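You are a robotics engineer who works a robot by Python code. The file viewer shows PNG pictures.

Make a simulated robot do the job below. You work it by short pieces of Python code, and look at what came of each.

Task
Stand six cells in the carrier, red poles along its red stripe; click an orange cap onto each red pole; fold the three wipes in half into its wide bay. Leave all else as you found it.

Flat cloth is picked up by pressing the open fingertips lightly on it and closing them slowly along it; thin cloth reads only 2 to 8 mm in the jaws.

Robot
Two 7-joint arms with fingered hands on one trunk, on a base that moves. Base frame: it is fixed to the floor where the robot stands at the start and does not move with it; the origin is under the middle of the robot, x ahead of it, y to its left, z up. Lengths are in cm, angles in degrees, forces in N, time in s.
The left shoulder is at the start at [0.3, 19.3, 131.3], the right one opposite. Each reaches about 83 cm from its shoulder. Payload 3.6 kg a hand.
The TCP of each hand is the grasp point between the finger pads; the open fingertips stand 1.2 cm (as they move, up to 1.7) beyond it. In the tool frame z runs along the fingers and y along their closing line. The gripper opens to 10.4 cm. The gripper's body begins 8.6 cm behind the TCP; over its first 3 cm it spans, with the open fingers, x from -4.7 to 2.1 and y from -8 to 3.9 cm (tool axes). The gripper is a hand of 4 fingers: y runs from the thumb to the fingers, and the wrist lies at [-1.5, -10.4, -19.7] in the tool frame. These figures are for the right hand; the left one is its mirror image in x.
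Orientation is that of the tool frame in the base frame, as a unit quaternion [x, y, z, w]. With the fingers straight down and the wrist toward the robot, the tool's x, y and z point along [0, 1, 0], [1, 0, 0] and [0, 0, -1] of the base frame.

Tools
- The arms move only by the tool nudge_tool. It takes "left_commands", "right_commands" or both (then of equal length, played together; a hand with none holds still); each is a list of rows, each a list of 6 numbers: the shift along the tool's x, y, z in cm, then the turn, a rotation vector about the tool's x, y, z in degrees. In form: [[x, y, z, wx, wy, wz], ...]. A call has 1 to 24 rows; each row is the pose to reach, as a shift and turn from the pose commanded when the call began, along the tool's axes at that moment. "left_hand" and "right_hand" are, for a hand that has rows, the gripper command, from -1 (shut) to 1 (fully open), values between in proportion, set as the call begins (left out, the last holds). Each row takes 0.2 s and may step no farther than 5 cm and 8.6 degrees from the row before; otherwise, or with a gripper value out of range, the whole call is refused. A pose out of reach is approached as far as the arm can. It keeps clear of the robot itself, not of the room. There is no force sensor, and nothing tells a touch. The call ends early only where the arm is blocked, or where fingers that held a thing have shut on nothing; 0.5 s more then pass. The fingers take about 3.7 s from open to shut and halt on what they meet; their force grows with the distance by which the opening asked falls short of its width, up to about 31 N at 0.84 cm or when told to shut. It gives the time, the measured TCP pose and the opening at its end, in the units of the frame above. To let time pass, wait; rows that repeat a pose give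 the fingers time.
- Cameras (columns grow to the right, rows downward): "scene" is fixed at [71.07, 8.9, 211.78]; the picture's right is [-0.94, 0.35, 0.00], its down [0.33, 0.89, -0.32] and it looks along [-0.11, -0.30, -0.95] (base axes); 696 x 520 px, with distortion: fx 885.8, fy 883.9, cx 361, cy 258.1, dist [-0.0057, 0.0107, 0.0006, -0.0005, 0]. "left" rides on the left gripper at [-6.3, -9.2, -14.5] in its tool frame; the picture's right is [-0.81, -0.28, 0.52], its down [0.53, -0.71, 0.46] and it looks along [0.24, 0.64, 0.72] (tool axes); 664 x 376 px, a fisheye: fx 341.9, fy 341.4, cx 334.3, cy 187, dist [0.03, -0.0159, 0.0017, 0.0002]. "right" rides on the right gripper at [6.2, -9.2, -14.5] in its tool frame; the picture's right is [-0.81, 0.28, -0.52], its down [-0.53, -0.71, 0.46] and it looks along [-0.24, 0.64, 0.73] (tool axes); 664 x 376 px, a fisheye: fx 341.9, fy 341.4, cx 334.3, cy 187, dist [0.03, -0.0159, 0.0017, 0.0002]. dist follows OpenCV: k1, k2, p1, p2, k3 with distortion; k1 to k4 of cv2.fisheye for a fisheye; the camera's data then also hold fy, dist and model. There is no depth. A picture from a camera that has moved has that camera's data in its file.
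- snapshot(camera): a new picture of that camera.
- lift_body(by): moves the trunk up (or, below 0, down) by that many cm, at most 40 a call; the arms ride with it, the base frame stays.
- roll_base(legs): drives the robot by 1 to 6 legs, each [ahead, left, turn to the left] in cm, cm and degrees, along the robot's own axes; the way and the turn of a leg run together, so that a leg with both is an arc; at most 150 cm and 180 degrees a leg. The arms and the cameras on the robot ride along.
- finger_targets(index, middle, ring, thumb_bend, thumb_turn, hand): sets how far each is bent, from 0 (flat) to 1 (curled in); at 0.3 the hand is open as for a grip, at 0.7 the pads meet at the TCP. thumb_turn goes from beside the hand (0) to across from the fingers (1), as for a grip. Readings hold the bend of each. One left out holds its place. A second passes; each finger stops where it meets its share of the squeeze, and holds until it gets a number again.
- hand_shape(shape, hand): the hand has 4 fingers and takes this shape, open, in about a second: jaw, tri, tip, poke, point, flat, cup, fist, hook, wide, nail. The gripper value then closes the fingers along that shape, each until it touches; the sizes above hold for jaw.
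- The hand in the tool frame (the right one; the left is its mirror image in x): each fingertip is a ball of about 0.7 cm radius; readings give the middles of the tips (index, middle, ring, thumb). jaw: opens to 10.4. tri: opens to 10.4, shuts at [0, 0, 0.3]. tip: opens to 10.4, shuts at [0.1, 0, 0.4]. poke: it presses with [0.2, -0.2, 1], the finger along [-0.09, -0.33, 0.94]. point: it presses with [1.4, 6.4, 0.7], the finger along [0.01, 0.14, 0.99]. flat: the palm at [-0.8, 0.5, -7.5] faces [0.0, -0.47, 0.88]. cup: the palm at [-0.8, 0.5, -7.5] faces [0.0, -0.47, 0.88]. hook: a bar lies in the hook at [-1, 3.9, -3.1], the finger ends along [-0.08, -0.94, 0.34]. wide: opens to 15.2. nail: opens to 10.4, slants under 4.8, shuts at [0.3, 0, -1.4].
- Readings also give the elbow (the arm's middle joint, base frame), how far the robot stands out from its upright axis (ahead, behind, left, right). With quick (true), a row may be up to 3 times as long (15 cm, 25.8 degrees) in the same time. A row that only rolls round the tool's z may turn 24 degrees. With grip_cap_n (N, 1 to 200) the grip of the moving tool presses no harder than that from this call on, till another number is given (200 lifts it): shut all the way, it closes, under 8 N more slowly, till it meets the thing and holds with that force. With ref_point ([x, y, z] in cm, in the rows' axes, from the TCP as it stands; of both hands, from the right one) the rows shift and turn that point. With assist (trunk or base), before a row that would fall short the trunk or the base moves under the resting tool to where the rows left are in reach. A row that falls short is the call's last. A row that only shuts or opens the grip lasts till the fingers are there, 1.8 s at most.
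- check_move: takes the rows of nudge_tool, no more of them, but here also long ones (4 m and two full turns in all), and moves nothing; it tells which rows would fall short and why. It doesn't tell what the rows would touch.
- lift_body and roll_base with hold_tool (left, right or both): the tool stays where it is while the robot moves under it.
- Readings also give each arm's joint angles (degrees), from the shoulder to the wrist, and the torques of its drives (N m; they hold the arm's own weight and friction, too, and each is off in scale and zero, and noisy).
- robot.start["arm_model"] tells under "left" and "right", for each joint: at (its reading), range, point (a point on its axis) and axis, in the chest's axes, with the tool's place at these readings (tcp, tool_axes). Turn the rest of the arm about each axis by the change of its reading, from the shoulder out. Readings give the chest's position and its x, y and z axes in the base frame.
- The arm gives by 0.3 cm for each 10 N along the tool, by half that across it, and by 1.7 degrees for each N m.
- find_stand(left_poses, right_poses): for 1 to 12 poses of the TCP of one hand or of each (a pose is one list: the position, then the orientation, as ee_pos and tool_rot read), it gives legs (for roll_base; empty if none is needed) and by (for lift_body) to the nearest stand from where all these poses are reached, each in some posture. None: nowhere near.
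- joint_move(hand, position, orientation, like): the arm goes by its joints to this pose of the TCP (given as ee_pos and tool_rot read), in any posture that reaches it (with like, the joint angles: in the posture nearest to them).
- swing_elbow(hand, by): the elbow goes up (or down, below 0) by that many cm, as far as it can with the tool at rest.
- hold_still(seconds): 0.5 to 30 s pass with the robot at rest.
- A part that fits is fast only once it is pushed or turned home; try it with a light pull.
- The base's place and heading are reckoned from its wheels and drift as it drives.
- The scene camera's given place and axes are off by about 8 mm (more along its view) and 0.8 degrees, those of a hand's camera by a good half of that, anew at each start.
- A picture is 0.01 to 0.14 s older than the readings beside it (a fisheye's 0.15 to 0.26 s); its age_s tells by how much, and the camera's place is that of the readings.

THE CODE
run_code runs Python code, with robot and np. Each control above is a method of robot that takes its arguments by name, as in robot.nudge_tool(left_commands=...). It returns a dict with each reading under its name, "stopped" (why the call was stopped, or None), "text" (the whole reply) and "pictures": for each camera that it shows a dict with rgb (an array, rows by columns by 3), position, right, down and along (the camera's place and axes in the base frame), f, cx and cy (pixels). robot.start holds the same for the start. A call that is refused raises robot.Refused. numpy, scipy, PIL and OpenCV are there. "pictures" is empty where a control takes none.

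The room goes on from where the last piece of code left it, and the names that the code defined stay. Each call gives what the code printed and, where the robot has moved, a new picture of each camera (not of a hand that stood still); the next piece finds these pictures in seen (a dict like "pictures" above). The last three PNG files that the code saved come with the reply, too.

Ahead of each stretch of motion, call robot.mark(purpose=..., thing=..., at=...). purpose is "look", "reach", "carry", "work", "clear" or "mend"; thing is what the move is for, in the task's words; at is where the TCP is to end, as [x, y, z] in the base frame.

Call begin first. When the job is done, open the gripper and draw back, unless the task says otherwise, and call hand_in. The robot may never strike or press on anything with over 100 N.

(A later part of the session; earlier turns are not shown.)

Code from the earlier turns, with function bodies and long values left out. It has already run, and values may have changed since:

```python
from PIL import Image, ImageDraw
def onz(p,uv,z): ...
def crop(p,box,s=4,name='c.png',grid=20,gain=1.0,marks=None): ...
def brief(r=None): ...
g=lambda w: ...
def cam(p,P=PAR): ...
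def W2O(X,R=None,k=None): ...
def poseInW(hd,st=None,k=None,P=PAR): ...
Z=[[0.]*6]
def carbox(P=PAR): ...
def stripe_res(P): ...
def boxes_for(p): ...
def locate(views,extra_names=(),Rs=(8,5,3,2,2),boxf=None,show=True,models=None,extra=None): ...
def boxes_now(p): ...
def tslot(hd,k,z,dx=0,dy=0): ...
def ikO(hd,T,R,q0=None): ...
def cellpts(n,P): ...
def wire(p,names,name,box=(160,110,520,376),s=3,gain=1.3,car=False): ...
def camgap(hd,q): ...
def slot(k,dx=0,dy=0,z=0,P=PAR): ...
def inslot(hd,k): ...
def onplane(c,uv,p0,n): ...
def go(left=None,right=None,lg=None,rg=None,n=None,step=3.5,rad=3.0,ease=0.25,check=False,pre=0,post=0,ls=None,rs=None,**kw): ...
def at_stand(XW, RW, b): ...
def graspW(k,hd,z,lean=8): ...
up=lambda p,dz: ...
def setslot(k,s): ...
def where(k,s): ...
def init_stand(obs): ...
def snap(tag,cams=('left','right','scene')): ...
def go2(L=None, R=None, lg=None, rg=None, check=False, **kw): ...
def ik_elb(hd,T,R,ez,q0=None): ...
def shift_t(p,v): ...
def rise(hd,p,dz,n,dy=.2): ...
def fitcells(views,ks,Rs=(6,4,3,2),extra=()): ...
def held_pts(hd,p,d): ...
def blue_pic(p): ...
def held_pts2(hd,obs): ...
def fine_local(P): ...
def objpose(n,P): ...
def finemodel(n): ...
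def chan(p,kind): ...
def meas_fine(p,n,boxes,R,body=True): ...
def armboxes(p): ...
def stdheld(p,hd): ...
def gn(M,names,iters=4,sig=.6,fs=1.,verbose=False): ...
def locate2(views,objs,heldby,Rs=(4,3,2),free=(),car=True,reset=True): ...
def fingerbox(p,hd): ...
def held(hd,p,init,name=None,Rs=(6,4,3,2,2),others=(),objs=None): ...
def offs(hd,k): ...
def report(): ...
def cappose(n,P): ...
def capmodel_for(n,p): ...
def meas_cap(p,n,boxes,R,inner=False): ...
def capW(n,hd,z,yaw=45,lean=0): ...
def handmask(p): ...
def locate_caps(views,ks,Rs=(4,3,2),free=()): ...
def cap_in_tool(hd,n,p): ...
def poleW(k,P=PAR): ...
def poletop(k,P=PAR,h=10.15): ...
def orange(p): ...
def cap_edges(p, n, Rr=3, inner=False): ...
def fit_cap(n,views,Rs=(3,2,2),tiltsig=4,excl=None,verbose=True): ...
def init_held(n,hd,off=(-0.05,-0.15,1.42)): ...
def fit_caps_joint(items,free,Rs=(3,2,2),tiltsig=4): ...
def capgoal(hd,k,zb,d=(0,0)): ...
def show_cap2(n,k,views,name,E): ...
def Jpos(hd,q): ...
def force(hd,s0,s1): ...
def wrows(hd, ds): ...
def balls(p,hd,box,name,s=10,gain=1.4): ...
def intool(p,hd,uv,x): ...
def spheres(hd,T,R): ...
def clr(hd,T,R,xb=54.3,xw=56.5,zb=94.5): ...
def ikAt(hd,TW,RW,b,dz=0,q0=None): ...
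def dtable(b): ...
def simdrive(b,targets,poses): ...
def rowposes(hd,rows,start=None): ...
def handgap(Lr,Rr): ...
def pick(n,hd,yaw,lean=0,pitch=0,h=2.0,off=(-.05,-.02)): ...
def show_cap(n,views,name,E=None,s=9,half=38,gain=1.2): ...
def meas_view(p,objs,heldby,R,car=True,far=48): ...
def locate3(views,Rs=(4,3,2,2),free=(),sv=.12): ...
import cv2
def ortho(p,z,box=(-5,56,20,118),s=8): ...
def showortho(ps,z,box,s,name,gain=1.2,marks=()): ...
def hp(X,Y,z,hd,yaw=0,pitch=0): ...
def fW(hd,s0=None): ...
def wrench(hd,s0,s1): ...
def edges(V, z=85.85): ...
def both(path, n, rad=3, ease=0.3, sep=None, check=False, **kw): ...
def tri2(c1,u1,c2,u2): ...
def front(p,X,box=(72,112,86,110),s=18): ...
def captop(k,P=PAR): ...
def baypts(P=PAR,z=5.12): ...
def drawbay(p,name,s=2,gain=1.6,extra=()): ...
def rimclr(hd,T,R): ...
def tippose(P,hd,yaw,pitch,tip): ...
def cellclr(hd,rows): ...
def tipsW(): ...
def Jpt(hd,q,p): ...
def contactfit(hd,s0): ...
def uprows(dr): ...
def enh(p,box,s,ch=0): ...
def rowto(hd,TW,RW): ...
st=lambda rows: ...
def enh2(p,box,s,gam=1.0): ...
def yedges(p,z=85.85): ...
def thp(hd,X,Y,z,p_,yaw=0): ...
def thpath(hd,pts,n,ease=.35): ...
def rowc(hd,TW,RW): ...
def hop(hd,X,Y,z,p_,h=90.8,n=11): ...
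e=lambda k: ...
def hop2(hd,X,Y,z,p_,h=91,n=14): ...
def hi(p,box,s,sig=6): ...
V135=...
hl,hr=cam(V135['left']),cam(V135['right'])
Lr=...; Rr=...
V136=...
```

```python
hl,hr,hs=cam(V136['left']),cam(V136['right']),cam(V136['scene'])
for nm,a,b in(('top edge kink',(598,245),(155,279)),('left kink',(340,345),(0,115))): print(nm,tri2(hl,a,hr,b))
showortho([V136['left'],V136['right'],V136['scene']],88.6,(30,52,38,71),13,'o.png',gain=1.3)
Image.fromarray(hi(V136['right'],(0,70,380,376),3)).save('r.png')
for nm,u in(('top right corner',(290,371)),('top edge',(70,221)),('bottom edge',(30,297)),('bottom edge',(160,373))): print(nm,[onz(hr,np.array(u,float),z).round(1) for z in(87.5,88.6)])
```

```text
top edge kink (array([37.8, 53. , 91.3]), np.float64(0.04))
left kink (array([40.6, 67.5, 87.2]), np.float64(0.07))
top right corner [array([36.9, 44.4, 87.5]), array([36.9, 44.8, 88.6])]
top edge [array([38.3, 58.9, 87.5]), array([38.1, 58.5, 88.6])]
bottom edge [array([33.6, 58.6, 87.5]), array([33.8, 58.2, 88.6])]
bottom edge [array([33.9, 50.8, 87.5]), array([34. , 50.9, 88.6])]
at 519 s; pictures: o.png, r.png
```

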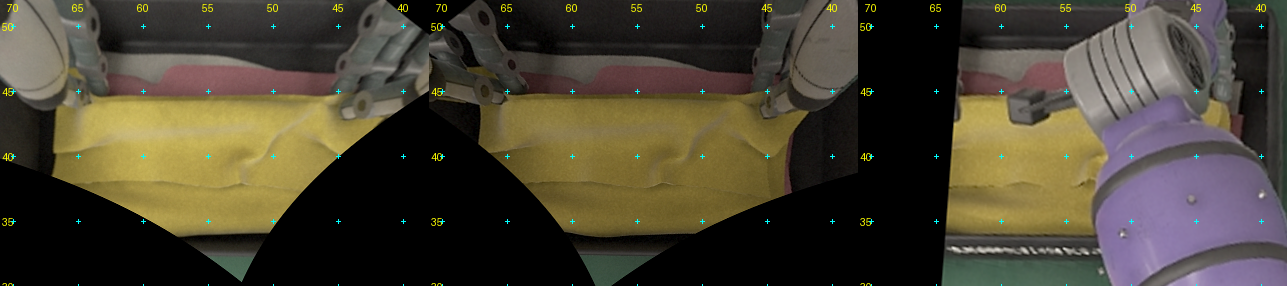

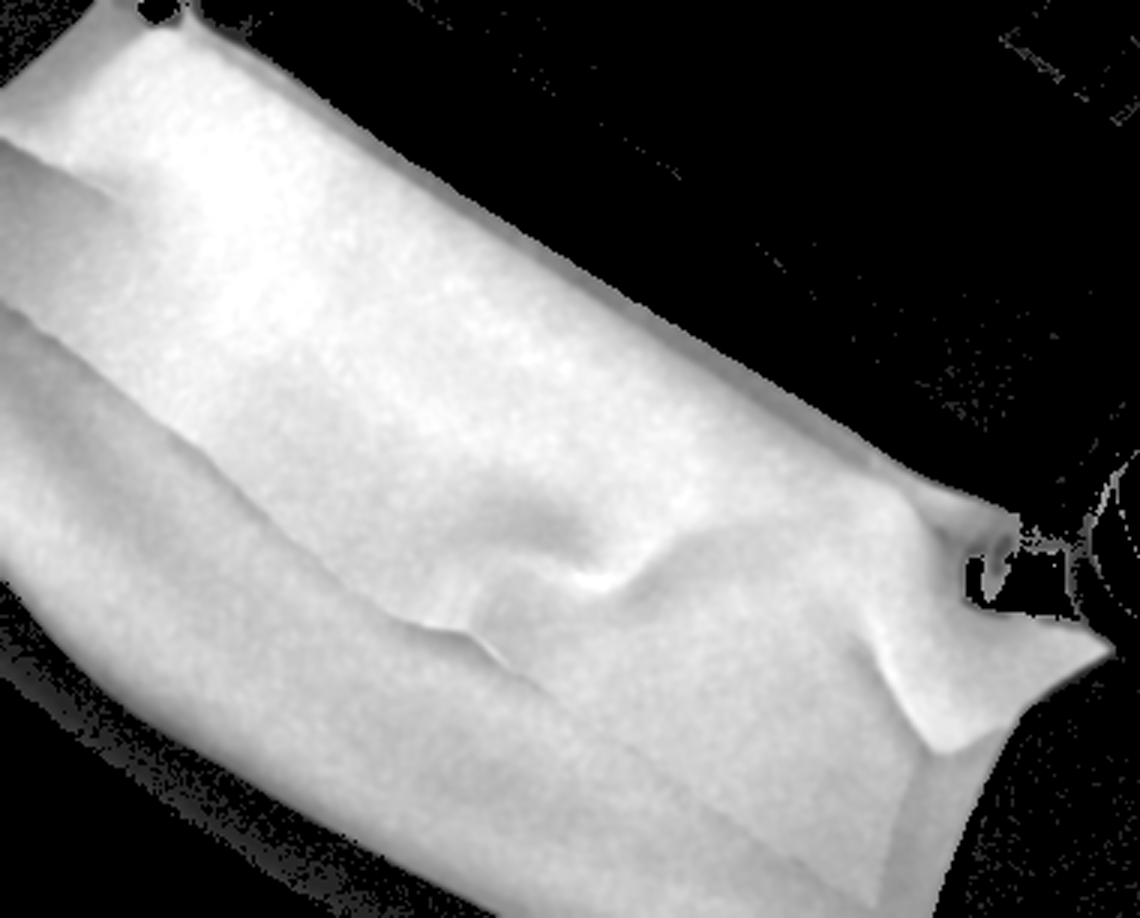

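```python
Lr,Rr=both([(46.2,54.6,91.6,3,-0.8)],6,ease=.3)
robot.mark(purpose='work',thing='yellow wipe',at=[float(x) for x in W2O([46.1,45.3,91.6])])
go2(Lr,Rr); tipsW()
V137=snap('v137')
showortho([V137['left'],V137['right'],V137['scene']],88.6,(30,52,38,71),13,'o.png',gain=1.3)
Image.fromarray(enh2(V137['scene'],(0,160,190,310),6)).save('s.png')
```

```text
left [46.33 63.86 91.53] w 0.72 F [-10.9   6.9  21.5] [[46.55, 63.05, 91.11], [48.45, 64.93, 91.2], [47.34, 66.64, 91.48], [46.12, 64.31, 91.49]]
right [46.02 45.35 91.63] w 0.0 F [-10.7   1.6  21.2] [[46.58, 45.92, 91.2], [46.41, 44.16, 91.23], [45.98, 42.55, 91.63], [45.22, 45.42, 91.4]]
at 521 s; pictures: scene, right, left, o.png, s.png
```

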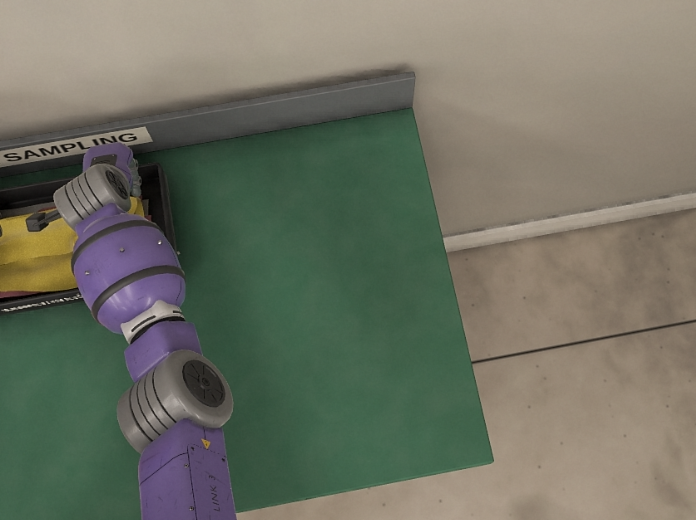

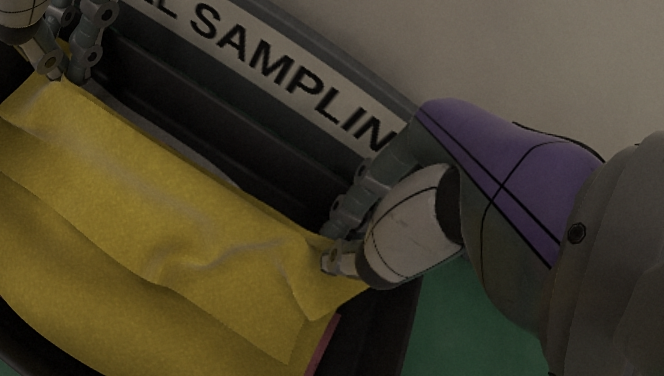

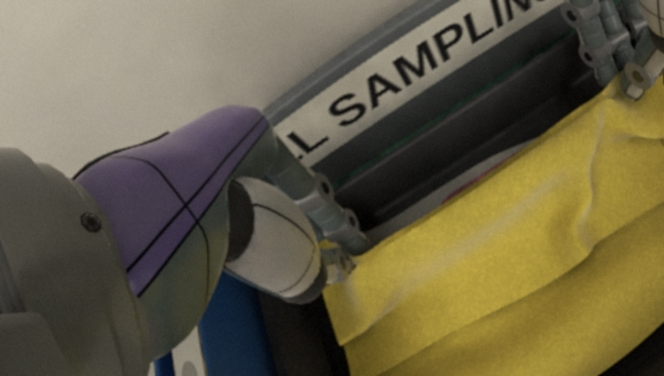

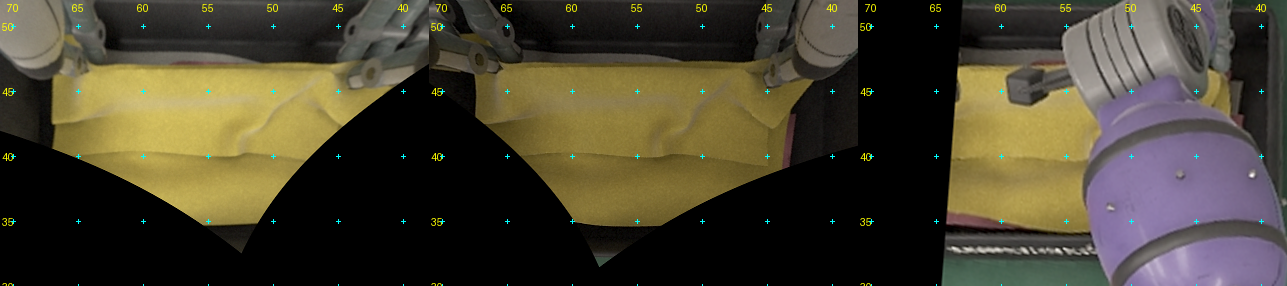

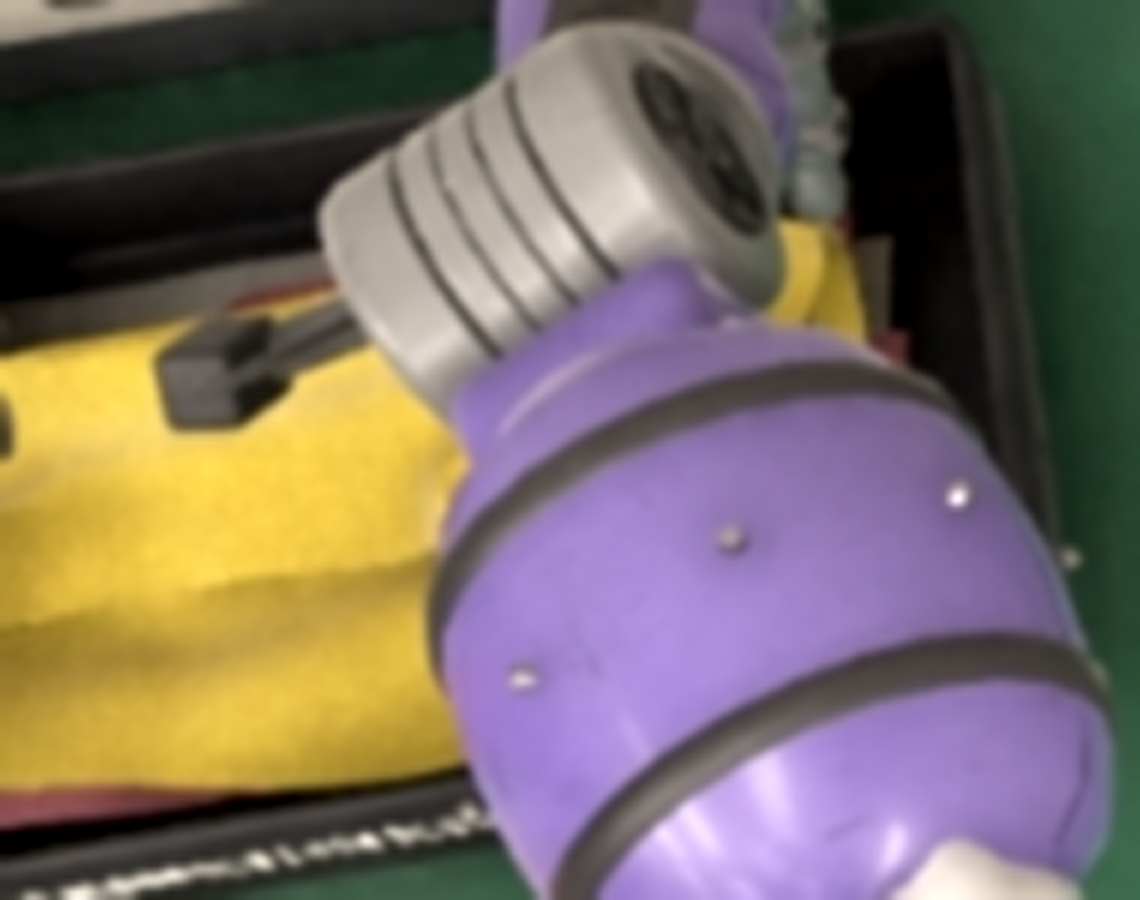

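```python
import inspect
V138=snap('138')
brief(); tipsW()
crop(V138['left'],(0,0,664,376),2,'a.png',gain=1.4)
crop(V138['right'],(0,0,664,376),2,'b.png',gain=1.4)
crop(V138['scene'],(0,0,696,520),1.6,'c.png',gain=1.2)
```

```text
t 520.6 stopped None base [105.33, 12.16, -101.2] out [72.0, 26.0, 26.0, 26.0] chest [105.6, 13.59, 131.58] trunk [-53.7, 0.0]
  left [101.53, -53.85, 91.53] [0.994, -0.103, 0.004, -0.029] w 0.72 q [66.1, -1.2, -33.0, 27.6, 16.9, -51.3, 19.4] elb [116.5, -19.2, 117.6]
  right [83.44, -49.96, 91.63] [0.994, -0.105, 0.002, -0.028] w 0.0 q [64.5, 0.9, -35.7, 32.6, 17.4, -53.7, 23.3] elb [82.2, -12.1, 116.8]
left [46.33 63.86 91.53] w 0.72 F [-10.9   6.9  21.5] [[46.55, 63.05, 91.11], [48.45, 64.93, 91.2], [47.34, 66.64, 91.48], [46.12, 64.31, 91.49]]
right [46.02 45.35 91.63] w 0.0 F [-10.7   1.6  21.2] [[46.58, 45.92, 91.2], [46.41, 44.16, 91.23], [45.98, 42.55, 91.63], [45.22, 45.42, 91.4]]
at 521 s; pictures: a.png, b.png, c.png
```

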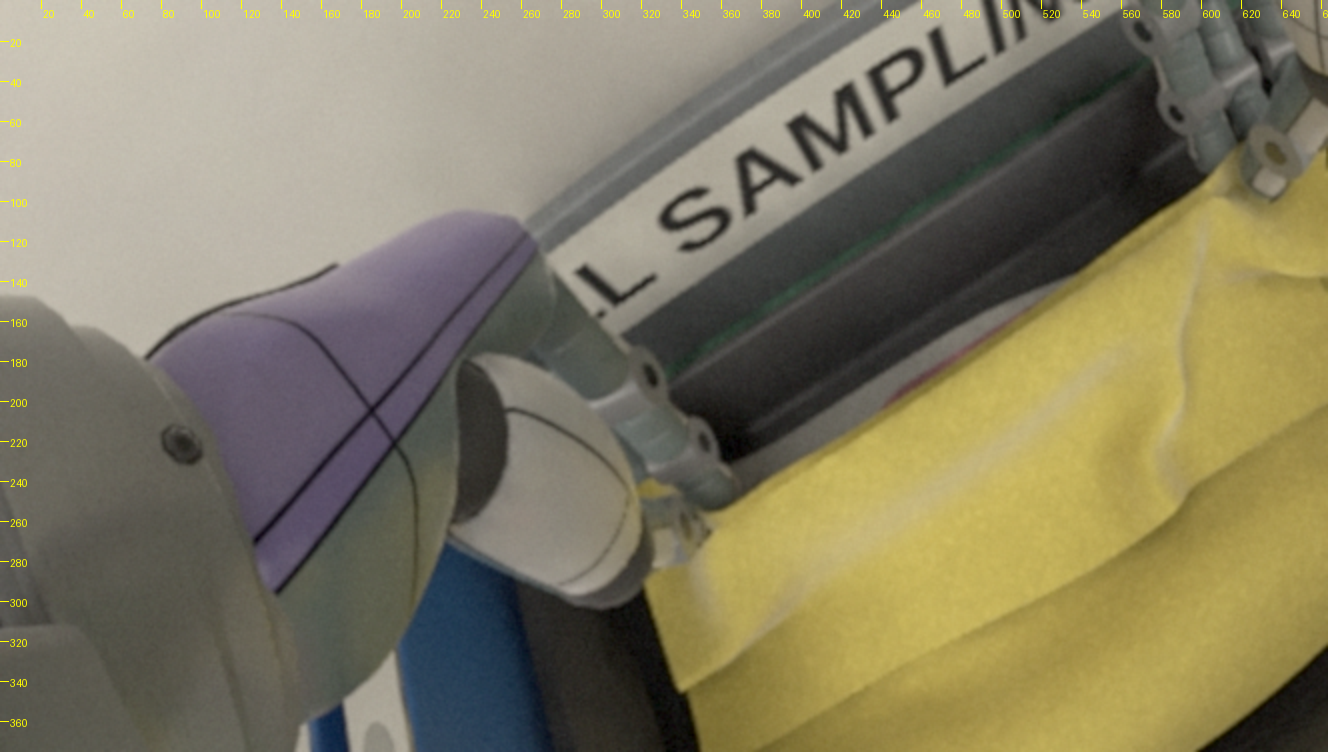

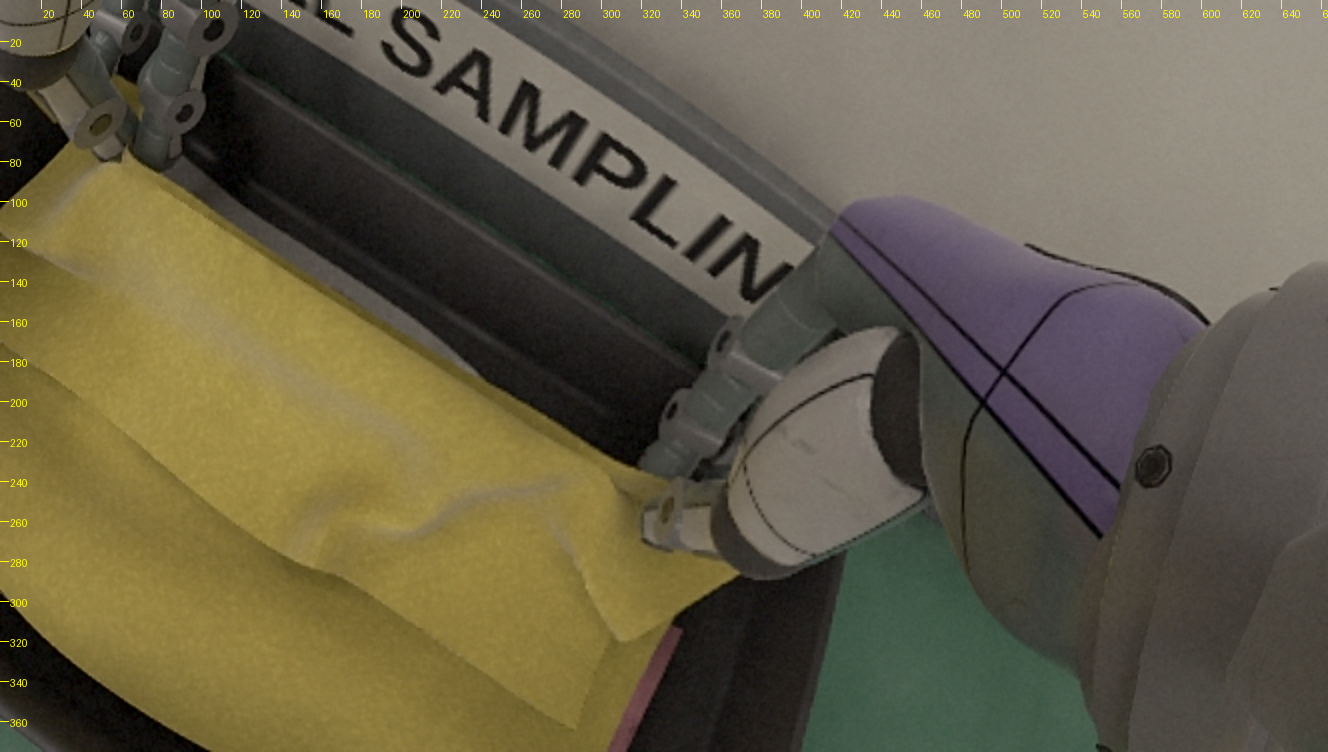

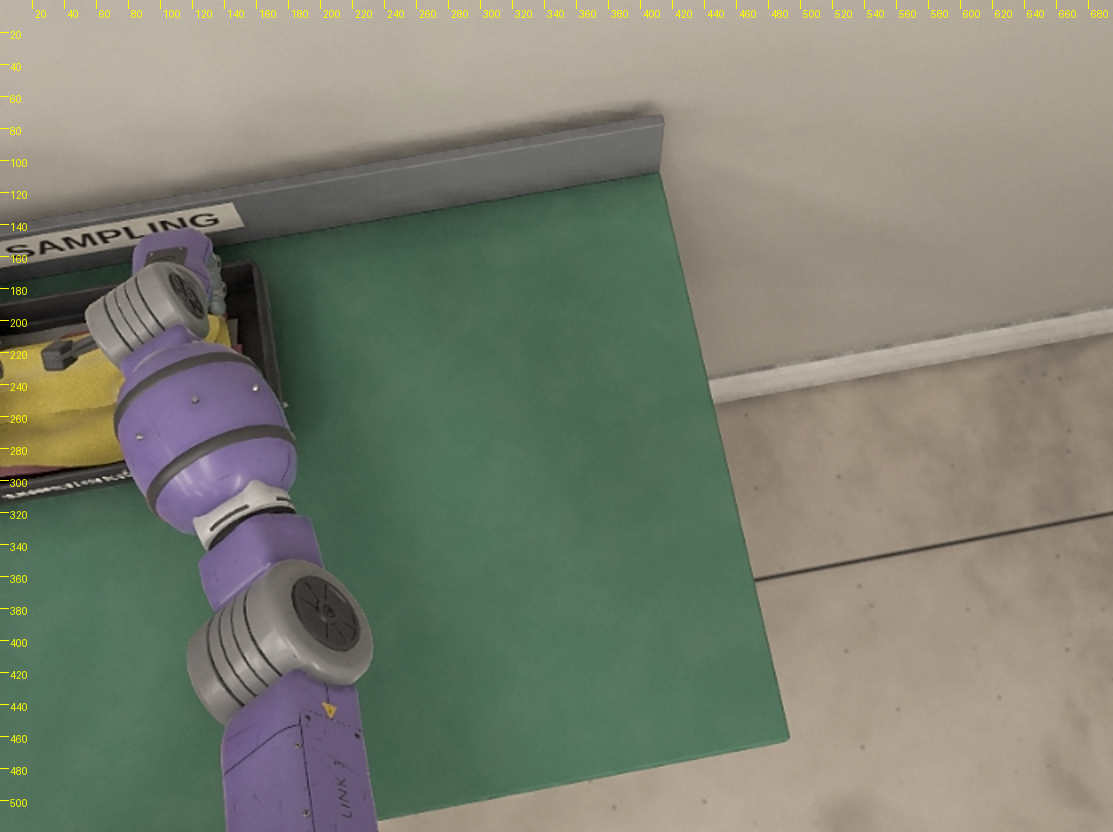

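```python
Lr=Z*3+wrows('left',[(0,0,.3),(0,0,.9),(0,0,1.8),(0,0,2.8),(0,0,3.6),(0,0,4.0)])
Rr=Z*3+wrows('right',[(0,0,.3),(0,0,.9),(0,0,1.8),(0,0,2.8),(0,0,3.6),(0,0,4.0)])
print(Z, go2(Lr,Rr,check=True))
for hd in('left','right'):
    T,R=poseInW(hd); print(hd,clr(hd,T+[0,0,4],R),rimclr(hd,T+[0,0,4],R))
```

```text
9 rows: every row is in reach
[[0.0, 0.0, 0.0, 0.0, 0.0, 0.0]] True
left (np.float64(3.59), 6, np.float64(4.0), np.float64(8.52)) (np.float64(10.1), 18, np.float64(3.54))
right (np.float64(3.89), 6, np.float64(4.34), np.float64(8.62)) (np.float64(9.88), 17, np.float64(20.77))
at 521 s; pictures: scene
```

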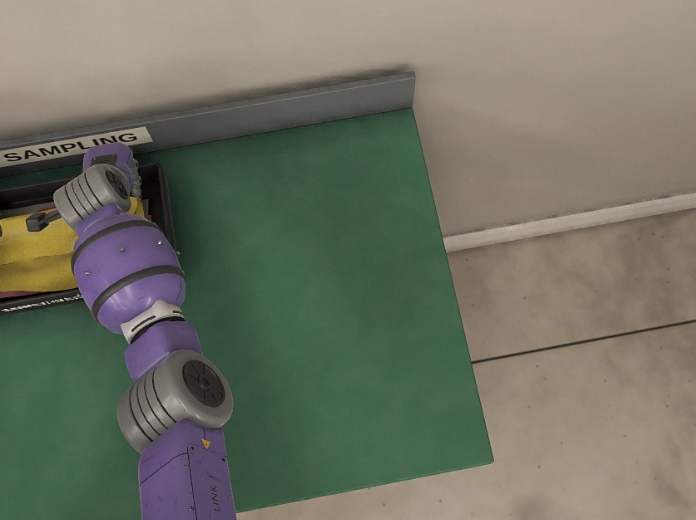

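```python
robot.mark(purpose='clear',thing='yellow wipe',at=W2O([46.2,54.6,95.5]).round(1).tolist())
up=[(0,0,.3),(0,0,.9),(0,0,1.8),(0,0,2.8),(0,0,3.6),(0,0,4.0)]
r=go2(Z*4+wrows('left',up),Z*4+wrows('right',up),lg=g(2.2),rg=g(2.2))
brief(); tipsW()
V139=snap('139')
crop(V139['left'],(0,0,664,376),2,'a.png',gain=1.4)
crop(V139['right'],(0,0,664,376),2,'b.png',gain=1.4)
crop(V139['scene'],(0,140,240,340),4,'c.png',gain=1.2)
```

```text
t 523.8 stopped None base [105.33, 12.16, -101.2] out [71.0, 26.0, 26.0, 27.0] chest [105.62, 13.6, 131.58] trunk [-53.7, 0.0]
  left [101.58, -53.86, 95.59] [0.994, -0.103, 0.004, -0.029] w 2.4 q [65.1, 1.6, -32.5, 39.4, 16.7, -60.8, 20.6] elb [118.1, -19.3, 117.1]
  right [83.41, -49.95, 95.62] [0.994, -0.105, 0.002, -0.028] w 2.16 q [64.2, 3.3, -35.0, 42.6, 17.5, -62.2, 24.1] elb [80.9, -11.8, 116.6]
left [46.33 63.91 95.59] w 2.4 F [-5.7  5.6 18.4] [[48.2, 63.27, 95.13], [48.06, 64.97, 95.02], [48.33, 66.71, 95.5], [44.36, 63.92, 95.4]]
right [46.02 45.32 95.62] w 2.16 F [-3.7  4.3 16.6] [[47.77, 45.94, 95.16], [47.81, 44.17, 95.17], [47.94, 42.49, 95.53], [44.01, 45.37, 95.36]]
at 524 s; pictures: scene, right, left, a.png, b.png, c.png
```

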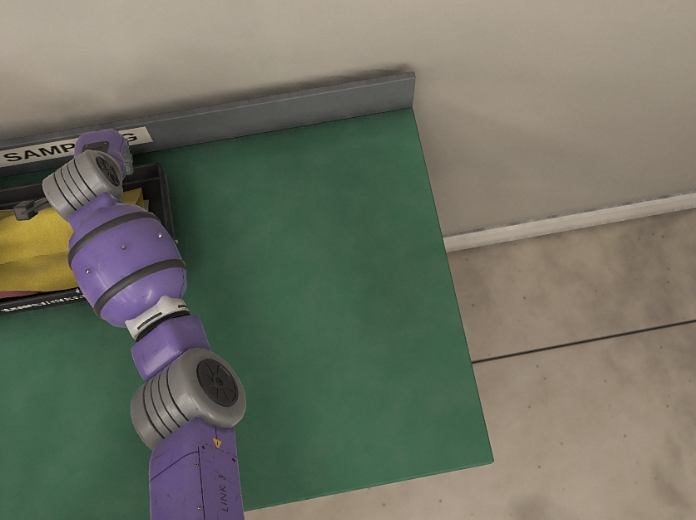

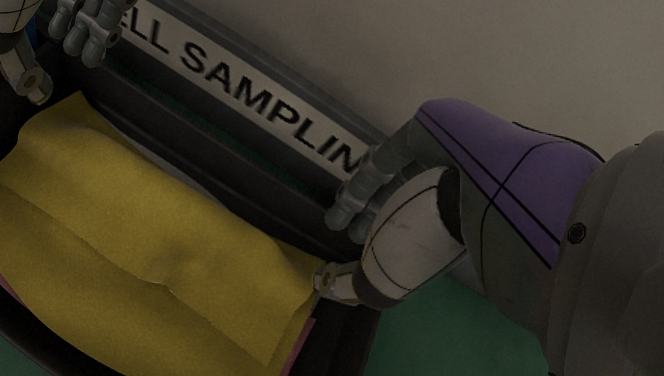

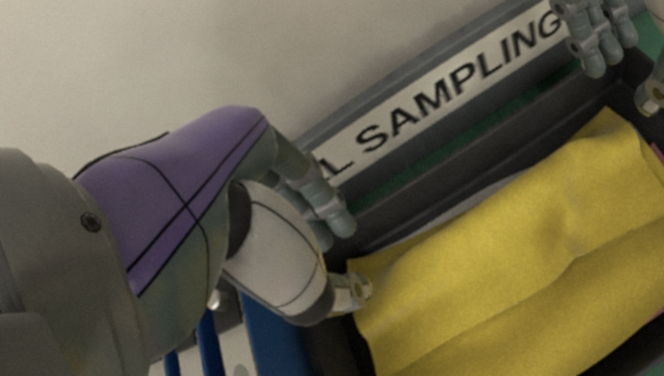

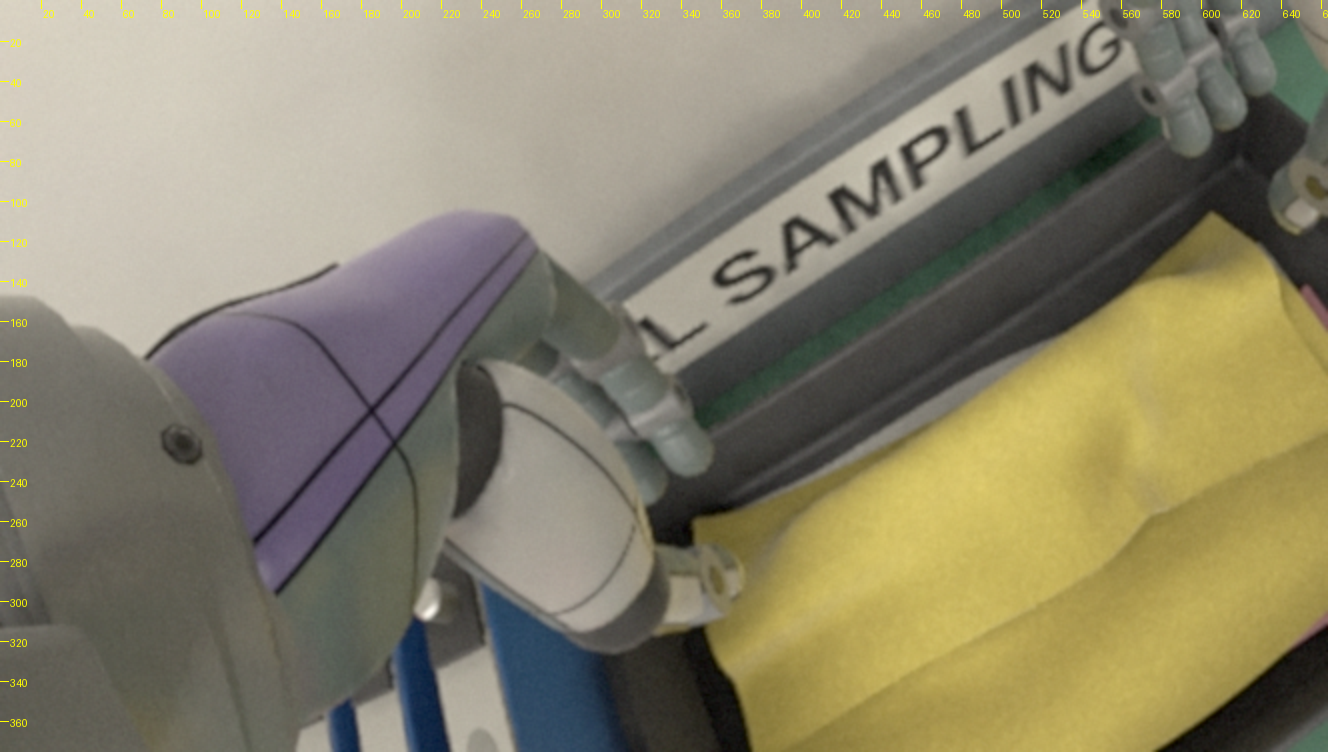

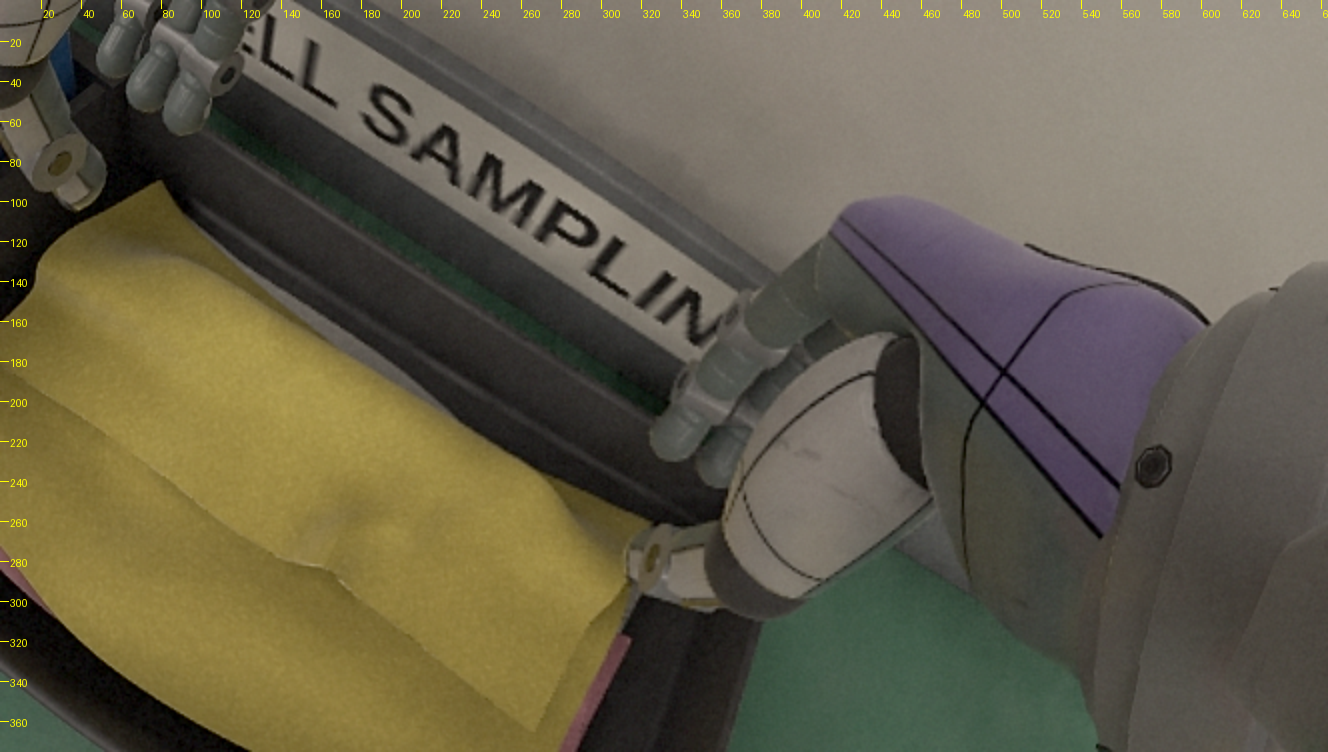

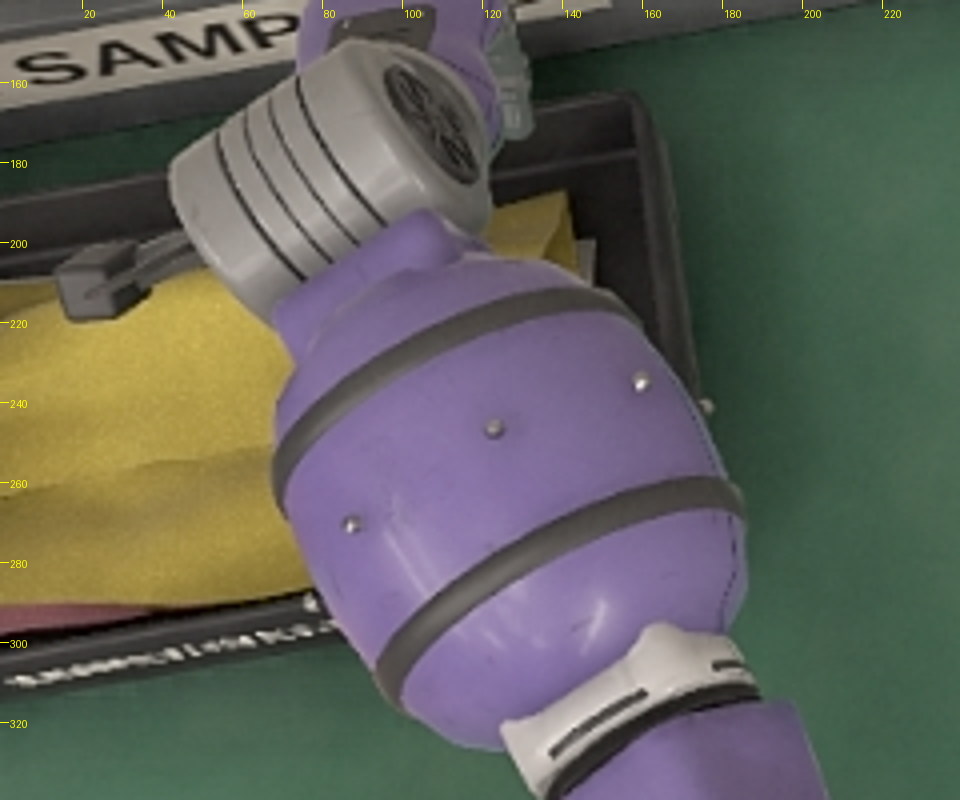

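```python
showortho([V139['left'],V139['right'],V139['scene']],89.0,(31,52,38,72),16,'a.png',gain=1.3)
im=np.array(Image.open('a.png')); w=im.shape[1]//3
Image.fromarray(np.vstack([im[:,:w],im[:,w:2*w],im[:,2*w:]])).resize((int(w*1.6),int(im.shape[0]*3*1.6))).save('a.png')
cl,cr,cs=cam(V139['left']),cam(V139['right']),cam(V139['scene'])
print('pleat',tri2(cl,(578,256),cr,(161,283)))
print('fold R',tri2(cl,(606,106),cs,(141,187)))
print('fold L',tri2(cl,(346,259),cr,(80,90)))
print(cl['position'],cr['position'])
Image.fromarray(hi(V139['left'],(330,90,664,376),4)).save('b.png')
Image.fromarray(hi(V139['right'],(0,80,334,376),4)).save('c.png')
```

```text
pleat (array([40.5, 52.8, 90.7]), np.float64(0.01))
fold R (array([48.5, 42.5, 87.1]), np.float64(0.01))
fold L (array([49.2, 66.2, 88.6]), np.float64(0.07))
[ 38.2   57.75 110.68] [ 37.31  52.03 110.58]
at 524 s; pictures: a.png, b.png, c.png
```

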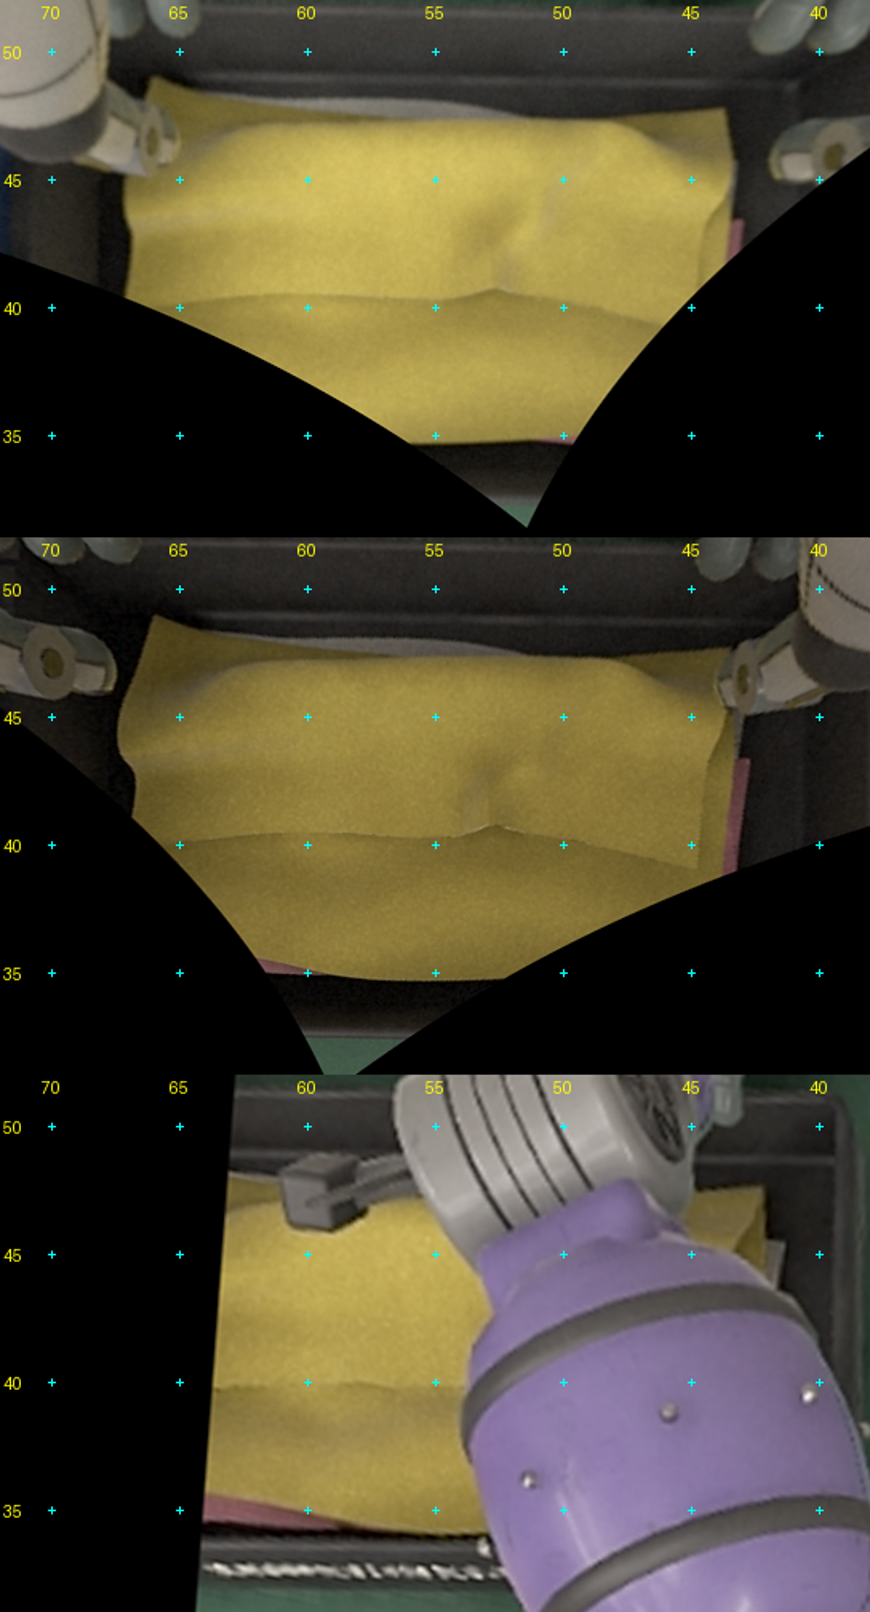

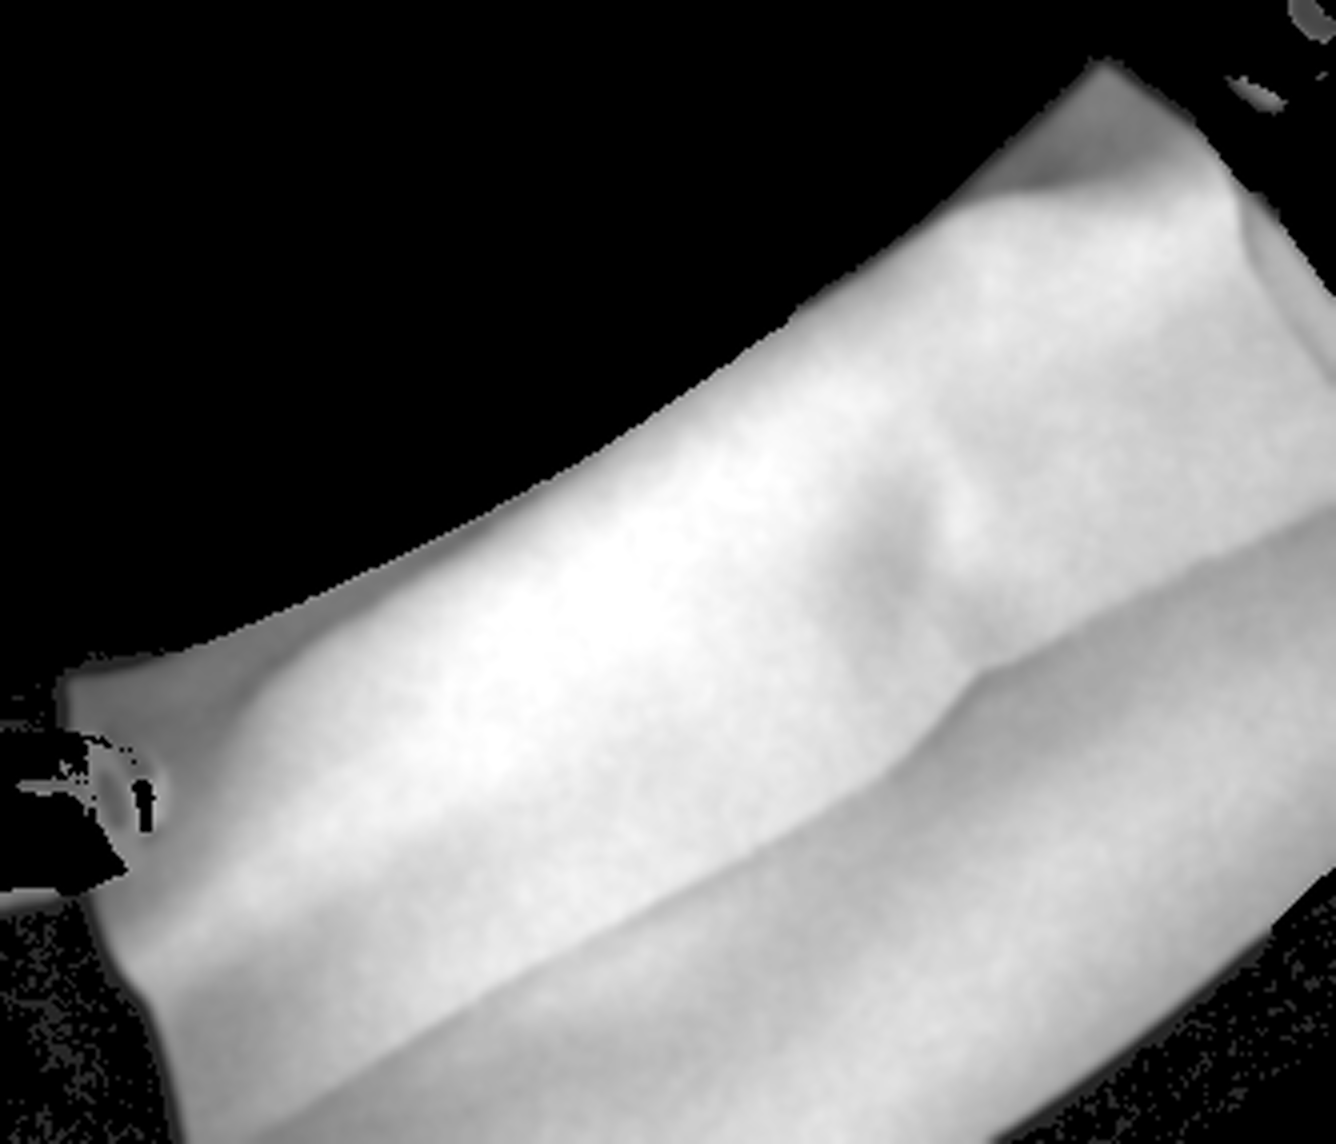

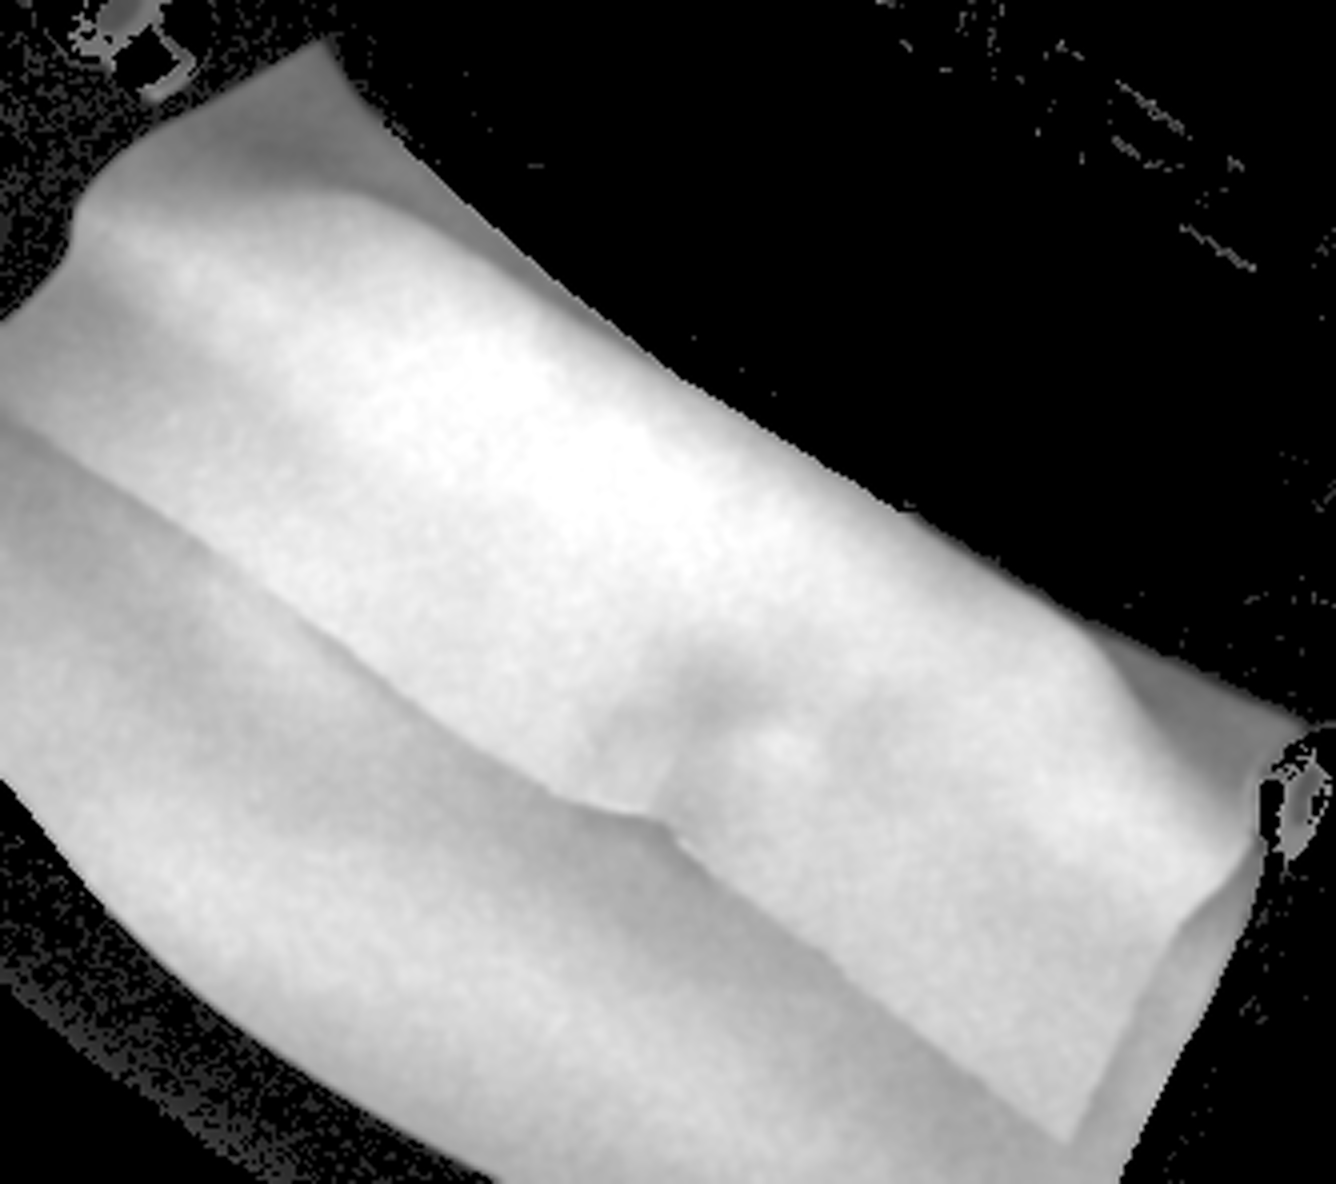

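```python
def avgsnap(V,n=10,cams=('left','right')):
    o={}
    for c in cams:
        acc=V[c]['rgb'].astype(np.float32)
        for i in range(n-1): acc=acc+robot.snapshot(camera=c)['pictures'][c]['rgb'].astype(np.float32)
        o[c]=acc/n
    return o
A139=avgsnap(V139,12)
for c,nm in(('left','a.png'),('right','b.png')):
    a=A139[c][...,0]+A139[c][...,1]; h=(a-cv2.GaussianBlur(a,(0,0),4))/(cv2.GaussianBlur(a,(0,0),4)+5)
    Image.fromarray(np.clip(128+h*3000,0,255).astype(np.uint8)).resize((1328,752),Image.BICUBIC).save(nm)
```

```text
at 524 s; pictures: a.png, b.png
```

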